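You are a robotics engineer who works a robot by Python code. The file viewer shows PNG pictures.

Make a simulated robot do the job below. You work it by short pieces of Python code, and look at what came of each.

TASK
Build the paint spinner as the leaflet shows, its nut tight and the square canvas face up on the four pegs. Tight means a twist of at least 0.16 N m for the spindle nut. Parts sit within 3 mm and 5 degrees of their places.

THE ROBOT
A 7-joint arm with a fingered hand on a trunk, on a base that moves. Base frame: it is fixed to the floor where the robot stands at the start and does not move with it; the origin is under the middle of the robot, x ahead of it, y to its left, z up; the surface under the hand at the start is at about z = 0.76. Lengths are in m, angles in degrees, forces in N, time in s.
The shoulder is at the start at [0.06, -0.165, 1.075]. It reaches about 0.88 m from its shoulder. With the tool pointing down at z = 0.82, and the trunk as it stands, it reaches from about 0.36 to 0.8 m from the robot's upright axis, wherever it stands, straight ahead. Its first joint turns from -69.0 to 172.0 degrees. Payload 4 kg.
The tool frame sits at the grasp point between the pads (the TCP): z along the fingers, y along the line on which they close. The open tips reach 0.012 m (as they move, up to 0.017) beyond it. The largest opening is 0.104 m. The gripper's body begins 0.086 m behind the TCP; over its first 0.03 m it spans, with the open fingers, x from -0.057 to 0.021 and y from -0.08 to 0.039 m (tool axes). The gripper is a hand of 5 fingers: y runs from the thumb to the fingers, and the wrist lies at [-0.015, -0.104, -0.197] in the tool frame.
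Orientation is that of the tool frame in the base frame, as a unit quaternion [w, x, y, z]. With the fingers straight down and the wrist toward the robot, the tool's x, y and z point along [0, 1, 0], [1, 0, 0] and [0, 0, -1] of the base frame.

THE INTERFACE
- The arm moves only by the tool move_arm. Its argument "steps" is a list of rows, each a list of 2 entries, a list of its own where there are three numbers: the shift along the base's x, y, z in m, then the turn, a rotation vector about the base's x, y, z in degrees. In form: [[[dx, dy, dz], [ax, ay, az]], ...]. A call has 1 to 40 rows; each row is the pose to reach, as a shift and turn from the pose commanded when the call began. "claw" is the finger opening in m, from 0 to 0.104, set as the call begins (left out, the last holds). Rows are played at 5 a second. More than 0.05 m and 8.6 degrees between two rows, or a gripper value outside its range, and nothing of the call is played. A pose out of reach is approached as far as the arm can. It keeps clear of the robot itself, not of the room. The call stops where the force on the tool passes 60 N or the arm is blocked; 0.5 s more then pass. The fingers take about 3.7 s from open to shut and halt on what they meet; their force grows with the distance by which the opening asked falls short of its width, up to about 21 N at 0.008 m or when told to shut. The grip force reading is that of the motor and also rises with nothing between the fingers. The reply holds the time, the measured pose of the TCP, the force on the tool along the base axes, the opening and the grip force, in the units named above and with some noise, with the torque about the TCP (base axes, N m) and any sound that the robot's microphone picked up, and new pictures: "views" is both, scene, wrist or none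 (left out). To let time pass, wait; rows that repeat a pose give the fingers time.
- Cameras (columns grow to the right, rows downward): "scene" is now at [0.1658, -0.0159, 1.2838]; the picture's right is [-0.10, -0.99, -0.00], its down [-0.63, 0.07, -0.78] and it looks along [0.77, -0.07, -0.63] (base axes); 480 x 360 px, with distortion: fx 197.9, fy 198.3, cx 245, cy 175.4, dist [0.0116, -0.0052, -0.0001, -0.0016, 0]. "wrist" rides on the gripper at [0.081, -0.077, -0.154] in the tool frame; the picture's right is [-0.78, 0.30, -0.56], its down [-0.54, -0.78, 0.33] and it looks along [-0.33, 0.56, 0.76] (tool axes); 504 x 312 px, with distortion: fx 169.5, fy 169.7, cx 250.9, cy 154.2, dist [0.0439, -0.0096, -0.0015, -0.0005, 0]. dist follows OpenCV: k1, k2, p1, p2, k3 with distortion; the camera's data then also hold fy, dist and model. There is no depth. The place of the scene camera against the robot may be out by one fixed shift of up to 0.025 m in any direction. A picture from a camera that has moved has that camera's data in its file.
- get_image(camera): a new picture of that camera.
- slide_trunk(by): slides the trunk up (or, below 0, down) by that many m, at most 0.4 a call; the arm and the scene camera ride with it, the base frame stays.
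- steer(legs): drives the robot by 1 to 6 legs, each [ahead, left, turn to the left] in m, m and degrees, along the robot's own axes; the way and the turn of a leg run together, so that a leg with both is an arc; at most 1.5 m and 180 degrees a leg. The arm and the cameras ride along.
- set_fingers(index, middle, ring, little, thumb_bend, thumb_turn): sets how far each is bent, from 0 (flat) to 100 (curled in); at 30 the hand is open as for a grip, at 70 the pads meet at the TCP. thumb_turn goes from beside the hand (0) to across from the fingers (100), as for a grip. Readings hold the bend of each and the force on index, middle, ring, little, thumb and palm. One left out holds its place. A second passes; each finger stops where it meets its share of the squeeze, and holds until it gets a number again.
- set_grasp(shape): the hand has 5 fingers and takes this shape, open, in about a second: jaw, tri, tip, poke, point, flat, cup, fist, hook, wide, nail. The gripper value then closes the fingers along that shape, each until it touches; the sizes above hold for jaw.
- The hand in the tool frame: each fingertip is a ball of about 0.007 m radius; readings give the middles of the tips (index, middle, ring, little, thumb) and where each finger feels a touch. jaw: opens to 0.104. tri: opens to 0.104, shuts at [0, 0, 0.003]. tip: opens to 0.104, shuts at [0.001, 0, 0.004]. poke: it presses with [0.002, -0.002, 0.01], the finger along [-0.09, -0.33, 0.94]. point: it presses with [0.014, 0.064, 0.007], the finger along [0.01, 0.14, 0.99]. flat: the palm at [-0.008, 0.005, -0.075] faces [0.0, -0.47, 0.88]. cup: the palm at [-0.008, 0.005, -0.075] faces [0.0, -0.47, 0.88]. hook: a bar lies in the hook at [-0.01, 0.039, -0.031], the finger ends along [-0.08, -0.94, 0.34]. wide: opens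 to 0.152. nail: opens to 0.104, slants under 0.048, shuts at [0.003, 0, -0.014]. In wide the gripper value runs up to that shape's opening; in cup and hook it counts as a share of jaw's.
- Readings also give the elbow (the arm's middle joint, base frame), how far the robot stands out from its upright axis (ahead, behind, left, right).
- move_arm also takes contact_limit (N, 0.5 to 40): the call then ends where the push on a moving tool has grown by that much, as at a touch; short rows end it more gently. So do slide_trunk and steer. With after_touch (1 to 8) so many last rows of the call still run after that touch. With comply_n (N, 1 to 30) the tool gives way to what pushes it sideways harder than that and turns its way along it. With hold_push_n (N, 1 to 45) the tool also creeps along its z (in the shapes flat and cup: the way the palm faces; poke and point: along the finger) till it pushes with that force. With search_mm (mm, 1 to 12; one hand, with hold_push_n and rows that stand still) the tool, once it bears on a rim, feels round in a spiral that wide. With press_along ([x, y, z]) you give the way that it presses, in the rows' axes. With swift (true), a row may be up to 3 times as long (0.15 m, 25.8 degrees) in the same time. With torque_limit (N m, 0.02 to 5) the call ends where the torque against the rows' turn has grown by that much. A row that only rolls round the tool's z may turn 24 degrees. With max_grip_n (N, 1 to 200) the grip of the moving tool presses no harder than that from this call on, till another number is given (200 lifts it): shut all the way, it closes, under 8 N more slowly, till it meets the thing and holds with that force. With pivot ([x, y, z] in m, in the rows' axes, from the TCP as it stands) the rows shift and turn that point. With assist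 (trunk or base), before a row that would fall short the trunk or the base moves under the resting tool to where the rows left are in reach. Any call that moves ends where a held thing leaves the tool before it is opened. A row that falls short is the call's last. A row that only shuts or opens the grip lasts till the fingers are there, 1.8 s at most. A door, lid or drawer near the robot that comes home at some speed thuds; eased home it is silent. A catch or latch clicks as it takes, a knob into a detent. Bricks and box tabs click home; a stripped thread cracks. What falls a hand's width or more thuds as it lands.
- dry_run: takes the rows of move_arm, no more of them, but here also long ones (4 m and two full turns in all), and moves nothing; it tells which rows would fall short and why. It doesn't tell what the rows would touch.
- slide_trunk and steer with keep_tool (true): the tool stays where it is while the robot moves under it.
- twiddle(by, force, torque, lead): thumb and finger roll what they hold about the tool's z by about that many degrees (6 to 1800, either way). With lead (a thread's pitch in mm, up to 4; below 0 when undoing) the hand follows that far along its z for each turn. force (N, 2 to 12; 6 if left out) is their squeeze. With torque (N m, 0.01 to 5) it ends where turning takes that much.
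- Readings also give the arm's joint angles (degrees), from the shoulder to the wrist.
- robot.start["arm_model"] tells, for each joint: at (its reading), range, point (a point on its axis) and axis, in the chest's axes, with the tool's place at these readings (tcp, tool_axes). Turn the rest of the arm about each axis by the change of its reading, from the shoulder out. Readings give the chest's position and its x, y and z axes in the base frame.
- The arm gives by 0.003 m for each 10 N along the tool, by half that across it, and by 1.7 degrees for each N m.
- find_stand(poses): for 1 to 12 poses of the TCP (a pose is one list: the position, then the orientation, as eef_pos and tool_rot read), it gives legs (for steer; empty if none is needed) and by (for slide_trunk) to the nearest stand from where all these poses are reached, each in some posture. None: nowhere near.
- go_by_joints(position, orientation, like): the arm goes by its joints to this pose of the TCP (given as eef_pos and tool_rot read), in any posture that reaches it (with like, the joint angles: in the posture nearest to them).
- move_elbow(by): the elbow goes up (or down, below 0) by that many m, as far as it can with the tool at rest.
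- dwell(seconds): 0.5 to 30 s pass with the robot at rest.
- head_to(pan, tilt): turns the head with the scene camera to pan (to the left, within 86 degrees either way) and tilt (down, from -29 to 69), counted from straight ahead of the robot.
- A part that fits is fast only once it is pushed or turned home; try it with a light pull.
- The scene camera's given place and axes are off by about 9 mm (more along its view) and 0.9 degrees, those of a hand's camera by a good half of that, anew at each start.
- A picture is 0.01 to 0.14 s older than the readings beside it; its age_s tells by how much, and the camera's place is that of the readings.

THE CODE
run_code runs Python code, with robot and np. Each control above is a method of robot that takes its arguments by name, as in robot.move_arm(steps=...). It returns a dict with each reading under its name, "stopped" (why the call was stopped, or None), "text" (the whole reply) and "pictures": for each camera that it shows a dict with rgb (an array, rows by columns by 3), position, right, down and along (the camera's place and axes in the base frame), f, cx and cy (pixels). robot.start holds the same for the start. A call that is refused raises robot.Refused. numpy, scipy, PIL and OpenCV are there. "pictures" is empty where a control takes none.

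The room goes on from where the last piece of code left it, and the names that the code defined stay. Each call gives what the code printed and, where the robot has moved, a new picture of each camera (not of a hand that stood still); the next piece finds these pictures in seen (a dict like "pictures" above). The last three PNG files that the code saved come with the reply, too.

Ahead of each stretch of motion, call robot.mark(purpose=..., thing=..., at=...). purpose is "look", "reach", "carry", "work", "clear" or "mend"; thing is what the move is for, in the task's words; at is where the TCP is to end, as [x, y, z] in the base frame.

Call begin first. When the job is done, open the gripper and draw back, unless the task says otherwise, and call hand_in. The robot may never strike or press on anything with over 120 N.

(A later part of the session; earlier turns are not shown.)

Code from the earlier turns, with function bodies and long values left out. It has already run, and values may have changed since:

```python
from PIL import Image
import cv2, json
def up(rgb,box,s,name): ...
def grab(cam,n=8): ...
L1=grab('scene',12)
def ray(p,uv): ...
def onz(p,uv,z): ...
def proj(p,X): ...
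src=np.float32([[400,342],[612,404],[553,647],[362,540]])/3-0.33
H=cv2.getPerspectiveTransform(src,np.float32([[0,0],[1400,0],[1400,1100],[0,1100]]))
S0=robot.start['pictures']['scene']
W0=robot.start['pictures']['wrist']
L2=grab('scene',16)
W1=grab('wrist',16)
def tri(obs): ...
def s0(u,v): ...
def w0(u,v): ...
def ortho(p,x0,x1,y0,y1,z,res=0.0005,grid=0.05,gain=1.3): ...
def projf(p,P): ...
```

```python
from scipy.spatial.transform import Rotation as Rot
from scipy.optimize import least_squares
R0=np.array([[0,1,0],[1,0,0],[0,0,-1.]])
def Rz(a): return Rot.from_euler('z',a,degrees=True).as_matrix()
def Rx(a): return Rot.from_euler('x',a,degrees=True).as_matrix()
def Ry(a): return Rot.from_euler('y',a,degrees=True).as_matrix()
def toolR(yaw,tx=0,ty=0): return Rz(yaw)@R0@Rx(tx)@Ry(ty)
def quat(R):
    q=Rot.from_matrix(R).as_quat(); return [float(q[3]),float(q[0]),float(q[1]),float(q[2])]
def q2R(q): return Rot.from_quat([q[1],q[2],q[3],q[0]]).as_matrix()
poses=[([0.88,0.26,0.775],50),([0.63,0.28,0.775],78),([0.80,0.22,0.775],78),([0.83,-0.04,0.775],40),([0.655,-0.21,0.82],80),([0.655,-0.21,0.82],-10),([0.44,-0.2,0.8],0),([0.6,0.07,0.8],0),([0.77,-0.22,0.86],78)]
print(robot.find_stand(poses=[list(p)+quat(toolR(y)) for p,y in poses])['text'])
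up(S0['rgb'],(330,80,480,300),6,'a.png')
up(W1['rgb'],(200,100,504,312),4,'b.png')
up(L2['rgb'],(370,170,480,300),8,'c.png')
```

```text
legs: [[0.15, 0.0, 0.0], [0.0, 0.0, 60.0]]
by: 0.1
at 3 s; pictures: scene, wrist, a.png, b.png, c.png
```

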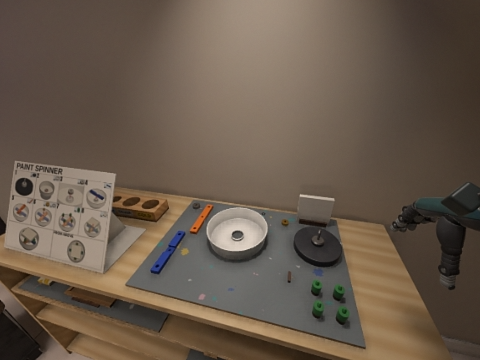

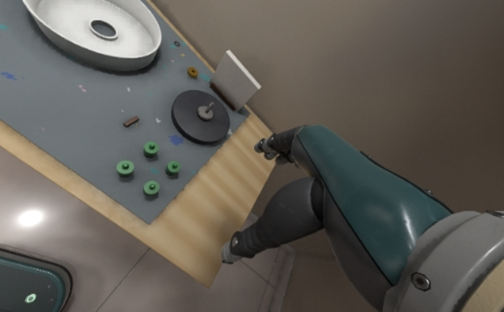

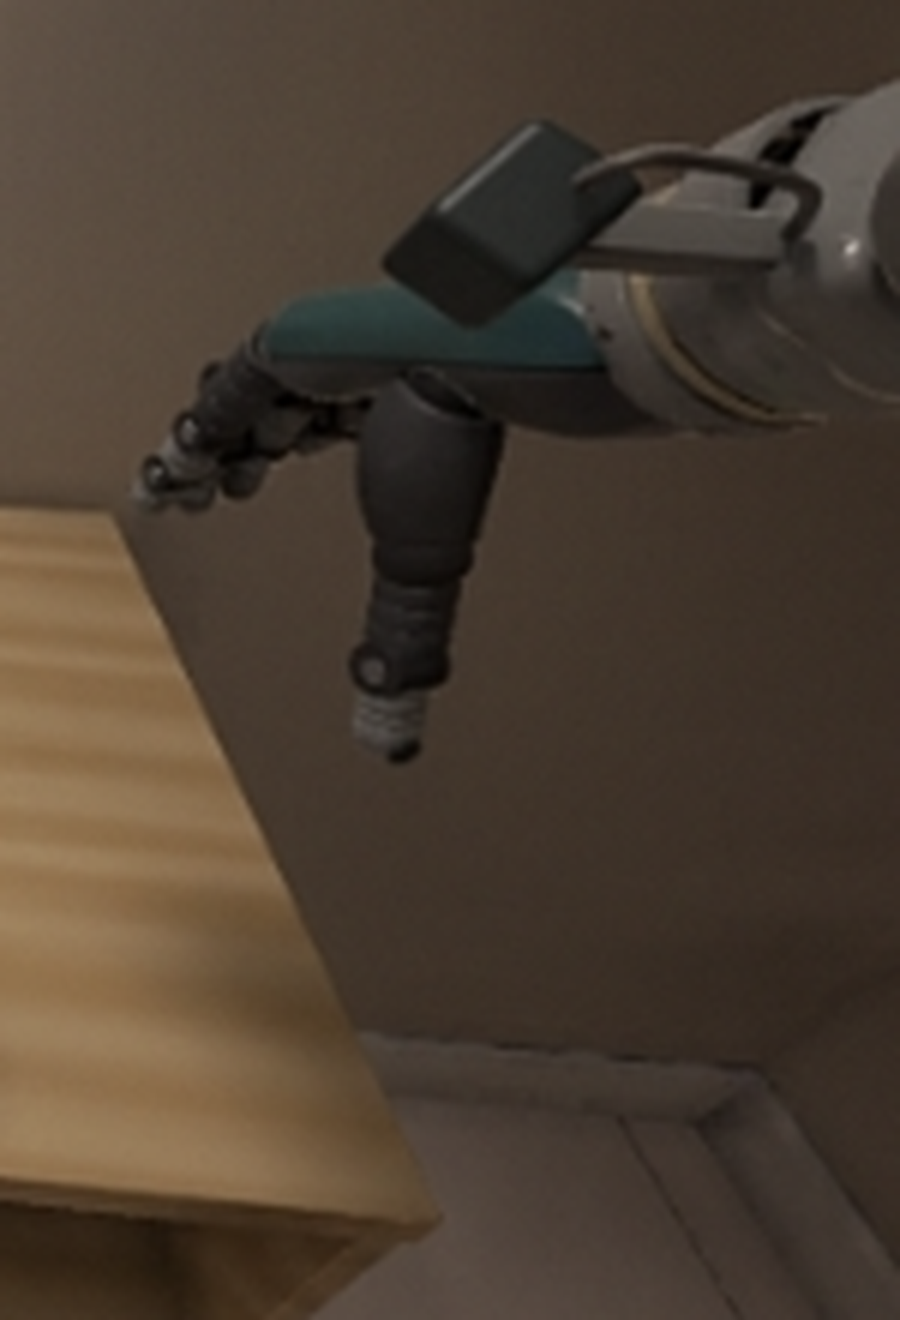

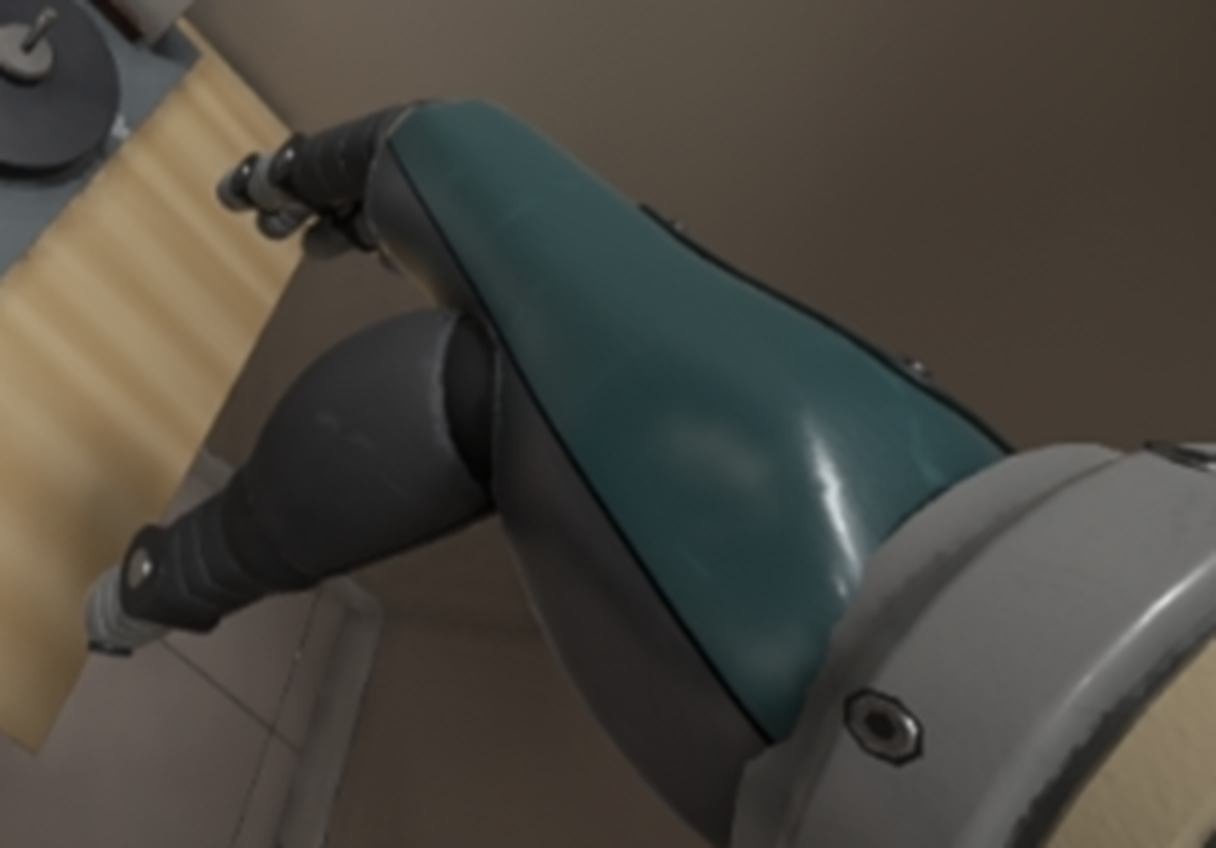

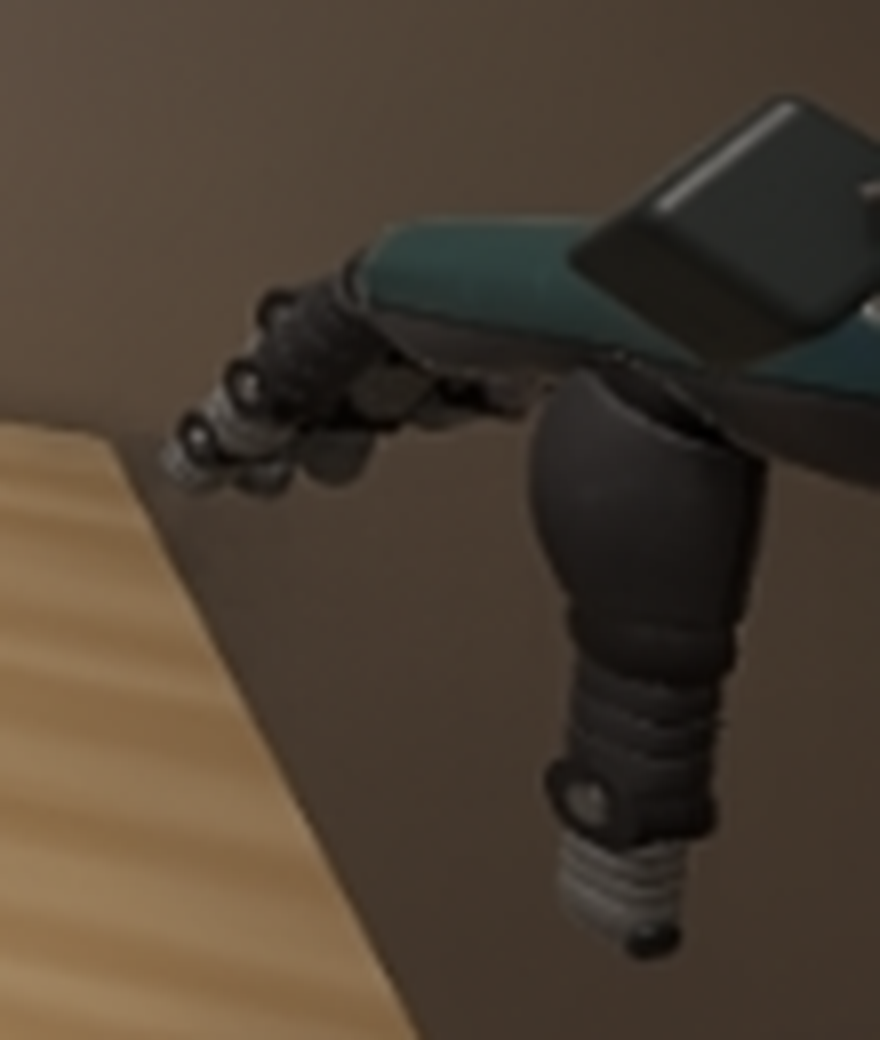

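```python
AM=robot.start['arm_model']
AX=np.array(AM['axis']);AX/=np.linalg.norm(AX,axis=1,keepdims=True);PT=np.array(AM['point']);Q0=np.array(AM['at']);RG=np.array(AM['range'])
def rodr(a,t):
    K=np.array([[0,-a[2],a[1]],[a[2],0,-a[0]],[-a[1],a[0],0]]);return np.eye(3)+np.sin(t)*K+(1-np.cos(t))*K@K
def fk(q):
    R=np.eye(3);t=np.zeros(3);pts=[];axs=[]
    for i in range(7):
        pts.append(R@PT[i]+t);axs.append(R@AX[i])
        Ri=rodr(AX[i],np.radians(q[i]-Q0[i]))
        t=t+R@(PT[i]-Ri@PT[i]);R=R@Ri
    return R@np.array(AM['tcp'])+t,R@np.array(AM['tool_axes']).T,np.array(pts),np.array(axs)
def ik(p,R,q=None,it=80):
    q=Q0.copy() if q is None else np.array(q,float)
    for _ in range(it):
        pp,RR,pts,axs=fk(q)
        e=np.r_[p-pp,0.3*Rot.from_matrix(R@RR.T).as_rotvec()]
        if np.linalg.norm(e)<3e-4: break
        J=np.r_[np.cross(axs,pp-pts).T,0.3*axs.T]
        dq=J.T@np.linalg.solve(J@J.T+1e-3*np.eye(6),e)
        dq*=min(1,0.3/np.abs(dq).max())
        q=np.clip(q+np.degrees(dq),RG[:,0]+3,RG[:,1]-3)
    return q,np.linalg.norm(e),pts
print('wall foot',onz(S0,[(330+385/6,80+1090/6),(330+705/6,80+1125/6)],0.0)@Rz(-11.3))
print('table back',onz(S0,[(330+0/6,80+507/6),(330+115/6,80+515/6)],0.78)@Rz(-11.3))
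print('table front',onz(S0,[(330+0/6,80+1180/6),(330+440/6,80+1222/6)],0.78)@Rz(-11.3))
print('table front W',onz(W1,[(0,735/5),(690/5,240)],0.76)@Rz(-11.3))
print('table back W',onz(W1,[(745/5,0),(1370/5,670/5)],0.76)@Rz(-11.3))
print('wall foot W',onz(W1,[(200+318/4,100+598/4)],0.0)@Rz(-11.3))
for (u,v,h,dz) in [(0.09,0.25,-11,0),(0.09,0.3,-11,0),(0.09,0.3,-11,0.1),(0.09,0.36,-11,0),(0.09,0.2,10,0),(0.09,0.2,20,0.05)]:
    c=Rz(-11.3)@np.array([u,v,1.0746+dz]);print('stand',u,v,h,dz,c)
    for p,y in poses:
        q,e,pts=ik(Rz(-h)@(np.array(p)-c),Rz(-h)@toolR(y))
        print('  ',p,y,np.round(q),round(e,3),'elbow z',round(pts[3][2]+c[2],2))
```

```text
wall foot [[ 0.9229 -0.9048  0.    ]
 [ 0.9147 -1.2317  0.    ]]
table back [[ 0.8894 -0.2788  0.78  ]
 [ 0.887  -0.3577  0.78  ]]
table front [[ 0.4074 -0.169   0.78  ]
 [ 0.4077 -0.3405  0.78  ]]
table front W [[ 0.3923  0.074   0.76  ]
 [ 0.3884 -0.1681  0.76  ]]
table back W [[ 0.865   0.2613  0.76  ]
 [ 0.859  -0.2845  0.76  ]]
wall foot W [ 0.8233 -1.1072  0.    ]
stand 0.09 0.25 -11 0 [0.1372 0.2275 1.0746]
   [0.88, 0.26, 0.775] 50 [-63. 144.  53.  70. 133. -21. -22.] 0.429 elbow z 1.19
   [0.63, 0.28, 0.775] 78 [-63. 144.  54. 102. 121. -19. -29.] 0.237 elbow z 1.19
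   [0.8, 0.22, 0.775] 78 [-63. 144.  51.  71. 161. -36. -73.] 0.345 elbow z 1.19
   [0.83, -0.04, 0.775] 40 [-63. 144.  42.  59. 161. -34. -59.] 0.236 elbow z 1.19
   [0.655, -0.21, 0.82] 80 [ -63.  135.   37.   53.  161.  -75. -108.] 0.112 elbow z 1.18
   [0.655, -0.21, 0.82] -10 [-51. 126.  23.  96.  80. -24.  47.] 0.0 elbow z 1.19
   [0.44, -0.2, 0.8] 0 [ 25. 110. -55. 127.  68. -22.  30.] 0.0 elbow z 1.17
   [0.6, 0.07, 0.8] 0 [-63. 144.  43. 125.  44. -49. 100.] 0.004 elbow z 1.19
   [0.77, -0.22, 0.86] 78 [ -63.  144.   50.   18.  161.  -92. -106.] 0.273 elbow z 1.19
stand 0.09 0.3 -11 0 [0.147  0.2765 1.0746]
   [0.88, 0.26, 0.775] 50 [-63. 144.  51.  68. 143. -23. -34.] 0.387 elbow z 1.19
   [0.63, 0.28, 0.775] 78 [-63. 144.  51. 103. 130. -20. -41.] 0.183 elbow z 1.19
   [0.8, 0.22, 0.775] 78 [-63. 144.  50.  69. 161. -40. -77.] 0.307 elbow z 1.19
   [0.83, -0.04, 0.775] 40 [-63. 144.  42.  55. 161. -38. -64.] 0.229 elbow z 1.19
   [0.655, -0.21, 0.82] 80 [ -63.  134.   37.   44.  161.  -82. -113.] 0.141 elbow z 1.17
   [0.655, -0.21, 0.82] -10 [-51. 121.  23.  91.  92. -24.  29.] 0.0 elbow z 1.18
   [0.44, -0.2, 0.8] 0 [ 28. 112. -60. 119.  91. -19.   4.] 0.0 elbow z 1.18
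   [0.6, 0.07, 0.8] 0 [-59. 137.  36. 126.  42. -43.  96.] 0.0 elbow z 1.2
   [0.77, -0.22, 0.86] 78 [ -63.  144.   51.   12.  161.  -96. -111.] 0.294 elbow z 1.19
stand 0.09 0.3 -11 0.1 [0.147  0.2765 1.1746]
   [0.88, 0.26, 0.775] 50 [-63. 144.  37.  71.  15.  11.  99.] 0.457 elbow z 1.29
   [0.63, 0.28, 0.775] 78 [-63. 144.  36. 102.  18.   7.  70.] 0.273 elbow z 1.29
   [0.8, 0.22, 0.775] 78 [-63. 144.  48.  72. 161. -31. -83.] 0.385 elbow z 1.29
   [0.83, -0.04, 0.775] 40 [-63. 144.  42.  59. 161. -28. -70.] 0.334 elbow z 1.29
   [0.655, -0.21, 0.82] 80 [ -63.  133.   37.   48.  161.  -73. -119.] 0.239 elbow z 1.27
   [0.655, -0.21, 0.82] -10 [-63. 132.  14.  85.  67.  -5.  63.] 0.02 elbow z 1.26
   [0.44, -0.2, 0.8] 0 [ 18. 100. -62. 112.  58. -10.  30.] 0.0 elbow z 1.22
   [0.6, 0.07, 0.8] 0 [-63. 144.  26. 120.  17. -41. 122.] 0.081 elbow z 1.29
   [0.77, -0.22, 0.86] 78 [ -63.  144.   48.   21.  161.  -87. -114.] 0.359 elbow z 1.29
stand 0.09 0.36 -11 0 [0.1588 0.3354 1.0746]
   [0.88, 0.26, 0.775] 50 [-63. 144.  48.  66. 153. -26. -47.] 0.341 elbow z 1.19
   [0.63, 0.28, 0.775] 78 [-63. 144.  46. 104. 142. -22. -56.] 0.12 elbow z 1.19
   [0.8, 0.22, 0.775] 78 [-63. 144.  49.  67. 161. -45. -81.] 0.267 elbow z 1.19
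   [0.83, -0.04, 0.775] 40 [-63. 144.  42.  50. 161. -44. -69.] 0.236 elbow z 1.19
   [0.655, -0.21, 0.82] 80 [ -63.  133.   39.   31.  161.  -91. -119.] 0.193 elbow z 1.17
   [0.655, -0.21, 0.82] -10 [-54. 116.  27.  82. 106. -26.   7.] 0.0 elbow z 1.15
   [0.44, -0.2, 0.8] 0 [ 40. 110. -69. 109. 113. -24. -23.] 0.0 elbow z 1.16
   [0.6, 0.07, 0.8] 0 [-54. 127.  30. 126.  43. -38.  84.] 0.0 elbow z 1.18
   [0.77, -0.22, 0.86] 78 [ -63.  142.   50.   14.  161.  -96. -114.] 0.318 elbow z 1.19
stand 0.09 0.2 10 0 [0.1274 0.1785 1.0746]
   [0.88, 0.26, 0.775] 50 [-63. 144.  42.  62. 148. -22. -30.] 0.285 elbow z 1.19
   [0.63, 0.28, 0.775] 78 [-63. 144.  44. 104. 114. -15. -15.] 0.102 elbow z 1.19
   [0.8, 0.22, 0.775] 78 [-63. 144.  43.  68. 161. -36. -70.] 0.202 elbow z 1.19
   [0.83, -0.04, 0.775] 40 [-63. 134.  29.  68. 161. -27. -56.] 0.089 elbow z 1.17
   [0.655, -0.21, 0.82] 80 [ 35.  77. -32.  71. 116. -86. -83.] 0.0 elbow z 1.02
   [0.655, -0.21, 0.82] -10 [ 20. 102. -40. 109.  64. -40.  51.] 0.0 elbow z 1.13
   [0.44, -0.2, 0.8] 0 [ 54. 132. -94. 136.  52. -18.  44.] 0.0 elbow z 1.2
   [0.6, 0.07, 0.8] 0 [-53. 129.  28. 134.  39. -56. 110.] 0.0 elbow z 1.2
   [0.77, -0.22, 0.86] 78 [  75.   50.  -34.   23.   83. -103.  -96.] 0.0 elbow z 1.03
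stand 0.09 0.2 20 0.05 [0.1274 0.1785 1.1246]
   [0.88, 0.26, 0.775] 50 [-63. 144.  33.  63. 161. -18. -41.] 0.24 elbow z 1.24
   [0.63, 0.28, 0.775] 78 [-63. 144.  26. 106.  64.   1.  38.] 0.061 elbow z 1.24
   [0.8, 0.22, 0.775] 78 [-63. 142.  38.  72. 161. -30. -74.] 0.189 elbow z 1.24
   [0.83, -0.04, 0.775] 40 [ 31.  56. -21.  68.  77. -60. -31.] 0.0 elbow z 0.97
   [0.655, -0.21, 0.82] 80 [ 49.  94. -73.  71. 141. -69. -99.] 0.0 elbow z 1.13
   [0.655, -0.21, 0.82] -10 [ 35. 110. -71. 109.  53. -26.  65.] 0.0 elbow z 1.21
   [0.44, -0.2, 0.8] 0 [  66.  139. -115.  132.   38.  -14.   48.] 0.0 elbow z 1.22
   [0.6, 0.07, 0.8] 0 [-55. 115.  18. 135.  26. -60. 113.] 0.0 elbow z 1.2
   [0.77, -0.22, 0.86] 78 [ 59.  66. -38.  31. 101. -96. -97.] 0.0 elbow z 1.06
at 3 s; pictures: none, as the robot has not moved
```

```python
QM=np.array([35,70,-30,85,70,-45,0.])
def ik(p,R,q=None,qref=None,w=0.002):
    q=QM.copy() if q is None else np.clip(np.array(q,float),RG[:,0]+3.1,RG[:,1]-3.1)
    qref=QM if qref is None else qref
    def f(q):
        pp,RR,pts,axs=fk(q)
        return np.r_[pp-p,0.3*Rot.from_matrix(RR@R.T).as_rotvec(),w*np.radians(q-qref)]
    def j(q):
        pp,RR,pts,axs=fk(q)
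        return np.r_[np.cross(axs,pp-pts).T,0.3*axs.T,w*np.eye(7)]*np.pi/180
    s=least_squares(f,q,j,bounds=(RG[:,0]+3,RG[:,1]-3),max_nfev=60)
    return s.x,np.linalg.norm(s.fun[:6]),fk(s.x)[2]
poses=[([0.88,0.26,0.775],20),([0.88,0.26,0.775],50),([0.63,0.28,0.775],78),([0.80,0.22,0.775],78),([0.83,-0.04,0.775],0),([0.83,-0.04,0.775],40),([0.655,-0.21,0.82],50),([0.655,-0.21,0.82],-40),([0.44,-0.2,0.8],0),([0.6,0.07,0.8],0),([0.77,-0.22,0.86],78)]
for (u,v,h,dz) in [(0.11,0.3,-11,0),(0.11,0.3,-11,-0.08),(0.11,0.25,10,0),(0.11,0.2,20,0),(0.11,0.15,30,0),(0.11,0.1,40,0)]:
    c=Rz(-11.3)@np.array([u,v,1.0746+dz]);print('stand',u,v,h,dz,c)
    for p,y in poses:
        q,e,pts=ik(Rz(-h)@(np.array(p)-c),Rz(-h)@toolR(y))
        print('  ',p,y,np.round(q),round(e,3),'elbow z',round(pts[3][2]+c[2],2))
```

```text
stand 0.11 0.3 -11 0 [0.1667 0.2726 1.0746]
   [0.88, 0.26, 0.775] 20 [ 65.  -0. -57.  52.  43. -61.  12.] 0.0 elbow z 0.94
   [0.88, 0.26, 0.775] 50 [ 69.  -4. -51.  34.  66. -62. -36.] 0.0 elbow z 0.97
   [0.63, 0.28, 0.775] 78 [ 53.  24. -61. 102.  73. -73. -24.] 0.0 elbow z 0.89
   [0.8, 0.22, 0.775] 78 [ 64.   8. -51.  53.  79. -78. -57.] 0.0 elbow z 0.94
   [0.83, -0.04, 0.775] 0 [ 57.  32. -48.  70.  47. -64.  15.] 0.0 elbow z 0.93
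   [0.83, -0.04, 0.775] 40 [ 63.  28. -43.  49.  76. -69. -45.] 0.0 elbow z 0.95
   [0.655, -0.21, 0.82] 50 [ 49.  56. -30.  66.  94. -85. -63.] 0.0 elbow z 0.96
   [0.655, -0.21, 0.82] -40 [ 39.  61. -32. 100.  40. -80.  53.] 0.0 elbow z 0.95
   [0.44, -0.2, 0.8] 0 [ 36. 114. -67. 122.  91. -19.   2.] 0.0 elbow z 1.18
   [0.6, 0.07, 0.8] 0 [ 34.  48. -42. 130.  36. -86.  46.] 0.0 elbow z 0.89
   [0.77, -0.22, 0.86] 78 [  86.   29.  -45.    7.   82. -100. -108.] 0.042 elbow z 1.07
stand 0.11 0.3 -11 -0.08 [0.1667 0.2726 0.9946]
   [0.88, 0.26, 0.775] 20 [ 72.   1. -57.  55.  47. -69.  14.] 0.0 elbow z 0.9
   [0.88, 0.26, 0.775] 50 [ 75.  -2. -51.  40.  67. -69. -30.] 0.0 elbow z 0.92
   [0.63, 0.28, 0.775] 78 [ 61.  23. -58. 105.  79. -79. -19.] 0.0 elbow z 0.85
   [0.8, 0.22, 0.775] 78 [ 70.   9. -50.  57.  81. -84. -51.] 0.0 elbow z 0.89
   [0.83, -0.04, 0.775] 0 [ 64.  33. -47.  73.  51. -72.  15.] 0.0 elbow z 0.88
   [0.83, -0.04, 0.775] 40 [ 69.  29. -43.  53.  76. -76. -40.] 0.0 elbow z 0.9
   [0.655, -0.21, 0.82] 50 [ 59.  57. -30.  67.  93. -93. -58.] 0.0 elbow z 0.91
   [0.655, -0.21, 0.82] -40 [ 50.  62. -33. 101.  46. -89.  50.] 0.0 elbow z 0.9
   [0.44, -0.2, 0.8] 0 [ 49. 118. -64. 123. 103. -34.  -5.] 0.0 elbow z 1.1
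   [0.6, 0.07, 0.8] 0 [ 49.  49. -42. 132.  49. -94.  49.] 0.0 elbow z 0.86
   [0.77, -0.22, 0.86] 78 [  94.   29.  -57.    7.   91. -104. -105.] 0.044 elbow z 1.03
stand 0.11 0.25 10 0 [0.1569 0.2236 1.0746]
   [0.88, 0.26, 0.775] 20 [ 59.  22. -51.  68.  39. -67.  24.] 0.0 elbow z 0.92
   [0.88, 0.26, 0.775] 50 [ 62.  23. -50.  57.  65. -63. -19.] 0.0 elbow z 0.94
   [0.63, 0.28, 0.775] 78 [ 46.  42. -53. 111.  70. -68. -13.] 0.0 elbow z 0.9
   [0.8, 0.22, 0.775] 78 [ 56.  32. -46.  71.  81. -74. -45.] 0.0 elbow z 0.92
   [0.83, -0.04, 0.775] 0 [ 41.  57. -36.  86.  48. -64.  28.] 0.0 elbow z 0.94
   [0.83, -0.04, 0.775] 40 [ 46.  55. -35.  71.  81. -64. -31.] 0.0 elbow z 0.95
   [0.655, -0.21, 0.82] 50 [ 40.  97. -57.  83. 134. -56. -70.] 0.0 elbow z 1.1
   [0.655, -0.21, 0.82] -40 [ 34. 101. -52. 113.  53. -59.  82.] 0.0 elbow z 1.13
   [0.44, -0.2, 0.8] 0 [ 45. 136. -95. 130.  82.  -4.  12.] 0.0 elbow z 1.24
   [0.6, 0.07, 0.8] 0 [ 17.  70. -29. 140.  36. -82.  66.] 0.0 elbow z 0.96
   [0.77, -0.22, 0.86] 78 [  74.   54.  -31.   21.   80. -106. -101.] 0.0 elbow z 1.04
stand 0.11 0.2 20 0 [0.1471 0.1746 1.0746]
   [0.88, 0.26, 0.775] 20 [ 57.  29. -48.  70.  38. -68.  28.] 0.0 elbow z 0.92
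   [0.88, 0.26, 0.775] 50 [ 60.  30. -48.  61.  63. -62. -13.] 0.0 elbow z 0.94
   [0.63, 0.28, 0.775] 78 [ 44.  46. -50. 112.  67. -66.  -7.] 0.0 elbow z 0.91
   [0.8, 0.22, 0.775] 78 [ 53.  40. -43.  74.  81. -71. -40.] 0.0 elbow z 0.93
   [0.83, -0.04, 0.775] 0 [ 32.  67. -32.  92.  49. -63.  38.] 0.0 elbow z 0.96
   [0.83, -0.04, 0.775] 40 [ 35.  67. -31.  78.  84. -57. -23.] 0.0 elbow z 0.97
   [0.655, -0.21, 0.82] 50 [ 60. 109. -82.  92. 135. -49. -67.] 0.0 elbow z 1.12
   [0.655, -0.21, 0.82] -40 [ 41. 111. -66. 119.  52. -57.  92.] 0.0 elbow z 1.16
   [0.44, -0.2, 0.8] 0 [  46.  144. -105.  137.   -8.   -5.  102.] 0.002 elbow z 1.26
   [0.6, 0.07, 0.8] 0 [ 16.  76. -31. 141.  36. -83.  78.] 0.007 elbow z 0.99
   [0.77, -0.22, 0.86] 78 [  48.   70.  -20.   45.   97. -101.  -87.] 0.0 elbow z 1.01
stand 0.11 0.15 30 0 [0.1373 0.1255 1.0746]
   [0.88, 0.26, 0.775] 20 [ 56.  35. -45.  70.  37. -68.  32.] 0.0 elbow z 0.93
   [0.88, 0.26, 0.775] 50 [ 58.  37. -45.  62.  62. -61.  -9.] 0.0 elbow z 0.94
   [0.63, 0.28, 0.775] 78 [ 41.  51. -47. 112.  65. -65.  -1.] 0.0 elbow z 0.92
   [0.8, 0.22, 0.775] 78 [ 49.  47. -40.  76.  81. -68. -35.] 0.0 elbow z 0.93
   [0.83, -0.04, 0.775] 0 [ 23.  79. -31.  96.  51. -57.  51.] 0.0 elbow z 1.01
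   [0.83, -0.04, 0.775] 40 [ 23.  80. -31.  84.  92. -46. -16.] 0.0 elbow z 1.02
   [0.655, -0.21, 0.82] 50 [ 74. 120. -94.  99. 128. -48. -59.] 0.0 elbow z 1.12
   [0.655, -0.21, 0.82] -40 [ 48. 119. -76. 124.  50. -58. 100.] 0.0 elbow z 1.18
   [0.44, -0.2, 0.8] 0 [  27.  144. -112.  141.  -68.  -25.  168.] 0.005 elbow z 1.31
   [0.6, 0.07, 0.8] 0 [ 20.  82. -36. 141.  37. -84.  89.] 0.014 elbow z 1.03
   [0.77, -0.22, 0.86] 78 [ 35.  93. -44.  56. 134. -82. -88.] 0.0 elbow z 1.09
stand 0.11 0.1 40 0 [0.1275 0.0765 1.0746]
   [0.88, 0.26, 0.775] 20 [ 53.  42. -42.  69.  37. -68.  36.] 0.0 elbow z 0.93
   [0.88, 0.26, 0.775] 50 [ 55.  44. -42.  62.  62. -60.  -5.] 0.0 elbow z 0.95
   [0.63, 0.28, 0.775] 78 [ 38.  57. -43. 111.  64. -62.   4.] 0.0 elbow z 0.93
   [0.8, 0.22, 0.775] 78 [ 45.  54. -37.  77.  82. -65. -32.] 0.0 elbow z 0.94
   [0.83, -0.04, 0.775] 0 [ 25.  92. -44.  98.  54. -49.  66.] 0.0 elbow z 1.08
   [0.83, -0.04, 0.775] 40 [ 26.  94. -49.  87. 103. -31. -12.] 0.0 elbow z 1.09
   [0.655, -0.21, 0.82] 50 [ 82. 131. -99. 104. 121. -48. -52.] 0.0 elbow z 1.1
   [0.655, -0.21, 0.82] -40 [ 53. 126. -84. 127.  49. -60. 105.] 0.0 elbow z 1.19
   [0.44, -0.2, 0.8] 0 [  30.  144. -124.  141.  -68.  -31.  169.] 0.026 elbow z 1.3
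   [0.6, 0.07, 0.8] 0 [ 23.  88. -42. 141.  38. -84.  99.] 0.015 elbow z 1.06
   [0.77, -0.22, 0.86] 78 [ 60. 105. -77.  64. 142. -75. -88.] 0.0 elbow z 1.11
at 3 s; pictures: none, as the robot has not moved
```

```python
U=Rz(-11.3)[:,0];V=Rz(-11.3)[:,1];Z=np.array([0,0,1.])
def canvR(pit):
    z=U*np.cos(np.radians(pit))-Z*np.sin(np.radians(pit));y=-V
    return np.stack([np.cross(y,z),y,z],1)
PS=[(p,toolR(y)) for p,y in poses[:-1]]+[([0.775,-0.22,0.86],canvR(30)),([0.655,-0.21,0.85],toolR(-10,0,30)),([0.655,-0.21,0.85],toolR(-10,0,-30))]
for (u,v,h,dz) in [(0.08,0.26,0,0),(0.08,0.23,0,0),(0.08,0.2,0,0)]:
    c=Rz(-11.3)@np.array([u,v,1.0746+dz]);print('stand',u,v,h,dz,c)
    for p,R in PS:
        q,e,pts=ik(Rz(-h)@(np.array(p)-c),Rz(-h)@R)
        print('  ',p,np.round(R[:,1],1),np.round(q),round(e,3),'elbow z',round(pts[3][2]+c[2],2))
```

```text
stand 0.08 0.26 0 0 [0.1294 0.2393 1.0746]
   [0.88, 0.26, 0.775] [0.9 0.3 0. ] [ 67.   6. -54.  47.  43. -59.  13.] 0.0 elbow z 0.95
   [0.88, 0.26, 0.775] [0.6 0.8 0. ] [ 72.   1. -47.  27.  66. -60. -37.] 0.0 elbow z 0.98
   [0.63, 0.28, 0.775] [0.2 1.  0. ] [ 52.  29. -57. 100.  73. -71. -22.] 0.0 elbow z 0.9
   [0.8, 0.22, 0.775] [0.2 1.  0. ] [ 64.  15. -47.  50.  79. -77. -57.] 0.0 elbow z 0.94
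   [0.83, -0.04, 0.775] [1. 0. 0.] [ 55.  40. -44.  70.  47. -64.  18.] 0.0 elbow z 0.93
   [0.83, -0.04, 0.775] [0.8 0.6 0. ] [ 60.  36. -40.  51.  76. -68. -41.] 0.0 elbow z 0.95
   [0.655, -0.21, 0.82] [0.6 0.8 0. ] [ 38.  67. -23.  71.  99. -79. -59.] 0.0 elbow z 0.98
   [0.655, -0.21, 0.82] [ 0.8 -0.6  0. ] [ 30.  73. -29. 102.  44. -77.  62.] 0.0 elbow z 0.99
   [0.44, -0.2, 0.8] [1. 0. 0.] [ 40. 121. -78. 126.  77. -14.  20.] 0.0 elbow z 1.2
   [0.6, 0.07, 0.8] [1. 0. 0.] [ 31.  54. -37. 130.  36. -86.  52.] 0.0 elbow z 0.9
   [0.775, -0.22, 0.86] [-0.2 -1.  -0. ] [ 24.  27.   2.  94. -23. -73. 118.] 0.0 elbow z 0.81
   [0.655, -0.21, 0.85] [ 1.  -0.2  0. ] [ 23.  86. -30.  84. 116. -44.   3.] 0.0 elbow z 1.05
   [0.655, -0.21, 0.85] [ 1.  -0.2  0. ] [ 38.  71. -36. 107.  33. -82.  27.] 0.0 elbow z 0.99
stand 0.08 0.23 0 0 [0.1235 0.2099 1.0746]
   [0.88, 0.26, 0.775] [0.9 0.3 0. ] [ 69.   1. -55.  40.  43. -57.  13.] 0.0 elbow z 0.96
   [0.88, 0.26, 0.775] [0.6 0.8 0. ] [ 76.  -7. -42.  12.  64. -57. -43.] 0.001 elbow z 1.01
   [0.63, 0.28, 0.775] [0.2 1.  0. ] [ 54.  25. -58.  96.  71. -71. -21.] 0.0 elbow z 0.9
   [0.8, 0.22, 0.775] [0.2 1.  0. ] [ 65.  11. -48.  46.  77. -75. -56.] 0.0 elbow z 0.95
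   [0.83, -0.04, 0.775] [1. 0. 0.] [ 55.  37. -45.  70.  44. -65.  21.] 0.0 elbow z 0.93
   [0.83, -0.04, 0.775] [0.8 0.6 0. ] [ 60.  34. -42.  53.  75. -67. -38.] 0.0 elbow z 0.95
   [0.655, -0.21, 0.82] [0.6 0.8 0. ] [ 37.  66. -25.  76.  98. -77. -55.] 0.0 elbow z 0.97
   [0.655, -0.21, 0.82] [ 0.8 -0.6  0. ] [ 32.  69. -29. 104.  41. -82.  64.] 0.0 elbow z 0.97
   [0.44, -0.2, 0.8] [1. 0. 0.] [ 46. 119. -80. 130.  63. -20.  34.] 0.0 elbow z 1.18
   [0.6, 0.07, 0.8] [1. 0. 0.] [ 34.  48. -40. 129.  32. -91.  53.] 0.0 elbow z 0.89
   [0.775, -0.22, 0.86] [-0.2 -1.  -0. ] [ 25.  27.  -3.  95. -24. -77. 121.] 0.0 elbow z 0.81
   [0.655, -0.21, 0.85] [ 1.  -0.2  0. ] [ 24.  85. -30.  89. 109. -43.  10.] 0.0 elbow z 1.05
   [0.655, -0.21, 0.85] [ 1.  -0.2  0. ] [ 40.  67. -38. 109.  31. -87.  29.] 0.0 elbow z 0.98
stand 0.08 0.2 0 0 [0.1176 0.1804 1.0746]
   [0.88, 0.26, 0.775] [0.9 0.3 0. ] [ 72.  -5. -55.  30.  43. -54.  12.] 0.0 elbow z 0.98
   [0.88, 0.26, 0.775] [0.6 0.8 0. ] [ 78. -11. -43.   7.  65. -54. -43.] 0.01 elbow z 1.02
   [0.63, 0.28, 0.775] [0.2 1.  0. ] [ 55.  20. -60.  93.  69. -70. -19.] 0.0 elbow z 0.9
   [0.8, 0.22, 0.775] [0.2 1.  0. ] [ 67.   6. -47.  41.  76. -74. -57.] 0.0 elbow z 0.96
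   [0.83, -0.04, 0.775] [1. 0. 0.] [ 56.  34. -46.  70.  42. -66.  24.] 0.0 elbow z 0.93
   [0.83, -0.04, 0.775] [0.8 0.6 0. ] [ 61.  32. -43.  53.  73. -66. -35.] 0.0 elbow z 0.95
   [0.655, -0.21, 0.82] [0.6 0.8 0. ] [ 38.  66. -27.  80.  97. -75. -50.] 0.0 elbow z 0.97
   [0.655, -0.21, 0.82] [ 0.8 -0.6  0. ] [ 34.  65. -30. 106.  38. -87.  65.] 0.0 elbow z 0.96
   [0.44, -0.2, 0.8] [1. 0. 0.] [ 49. 117. -80. 134.  54. -26.  44.] 0.0 elbow z 1.17
   [0.6, 0.07, 0.8] [1. 0. 0.] [ 37.  42. -43. 127.  29. -94.  54.] 0.0 elbow z 0.87
   [0.775, -0.22, 0.86] [-0.2 -1.  -0. ] [ 27.  26.  -8.  96. -25. -80. 124.] 0.0 elbow z 0.81
   [0.655, -0.21, 0.85] [ 1.  -0.2  0. ] [ 25.  83. -29.  93. 102. -43.  18.] 0.0 elbow z 1.04
   [0.655, -0.21, 0.85] [ 1.  -0.2  0. ] [ 43.  63. -40. 110.  28. -91.  30.] 0.0 elbow z 0.96
at 3 s; pictures: none, as the robot has not moved
```

```python
VW={}
def addview(name,p,st,cam,stand):
    p=dict(p);p['cam']=cam;p['stand']=stand;p['st']={k:v for k,v in st.items() if k not in('pictures','text')};p['rgb']=p['rgb'].astype(np.float32);VW[name]=p;return p
addview('S0',S0,robot.start,'scene',0);addview('L1',L1,robot.start,'scene',0);addview('L2',L2,robot.start,'scene',0);addview('W1',W1,robot.start,'wrist',0)
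robot.mark(purpose="reach", thing="tub", at=[0.56,-0.053,1.011])
r=robot.steer(legs=[[0.13,0.24,0]])
print(r['text'])
r=robot.head_to(pan=-15,tilt=45)
STAND=1
def snap(name,cam,n=10):
    rs=[robot.get_image(camera=cam) for _ in range(n)]
    ps=[r['pictures'][cam] for r in rs]
    p=dict(ps[-1]); p['rgb']=np.mean([q['rgb'].astype(float) for q in ps],0)
    for k in('position','right','down','along'): p[k]=np.mean([q[k] for q in ps],0)
    return addview(name,p,rs[-1] if 'eef_pos' in rs[-1] else ST,cam,STAND)
ST=r
rr=robot.get_image(camera='wrist');print(rr.keys())
snap('S2','scene');snap('W2','wrist')
up(VW['S2']['rgb'],(0,0,480,360),3,'a.png');up(VW['W2']['rgb'],(0,0,330,260),4,'b.png')
```

```text
time_s: 4.9
eef_pos: [0.5608, -0.0534, 1.0122]
tool_rot: [-0.001, 0.707, 0.707, 0.0]
wrist_force: [0.6, 0.6, 0.8]
torque: [0.0, -0.01, 0.0]
width: 0.1038
grip_force: 0.2
shape: jaw
bend: [30.0, 30.0, 30.0, 30.0, 30.0, 97.0]
finger forces: [0.1, 0.1, 0.0, 0.0, 0.1, 0.0]
fingertips: [[0.0066, 0.0585, 0.0029], [-0.0105, 0.0582, 0.0035], [-0.0279, 0.0594, -0.0001], [-0.043, 0.0571, -0.0198], [0.0001, -0.0584, 0.0015]]
joint angles: [9.9, 113.1, 5.2, 127.2, 93.3, -59.2, 42.8]
elbow: [0.1851, -0.2376, 1.2128]
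trunk travel left (down, up): [-0.57, 0.34]
robot x, y, heading: [0.1335, 0.24, 0.1]
stands out: [0.508, 0.24, 0.24, 0.561]
chest position: [0.1325, 0.2367, 1.0739]
chest axes: [[1.0, -0.001, -0.0012], [0.001, 1.0, 0.0032], [0.0012, -0.0032, 1.0]]
head pan, tilt: [2.0, 27.0]
dict_keys(['stopped', 'text', 'taken', 'pictures'])
at 6 s; pictures: scene, wrist, a.png, b.png
```

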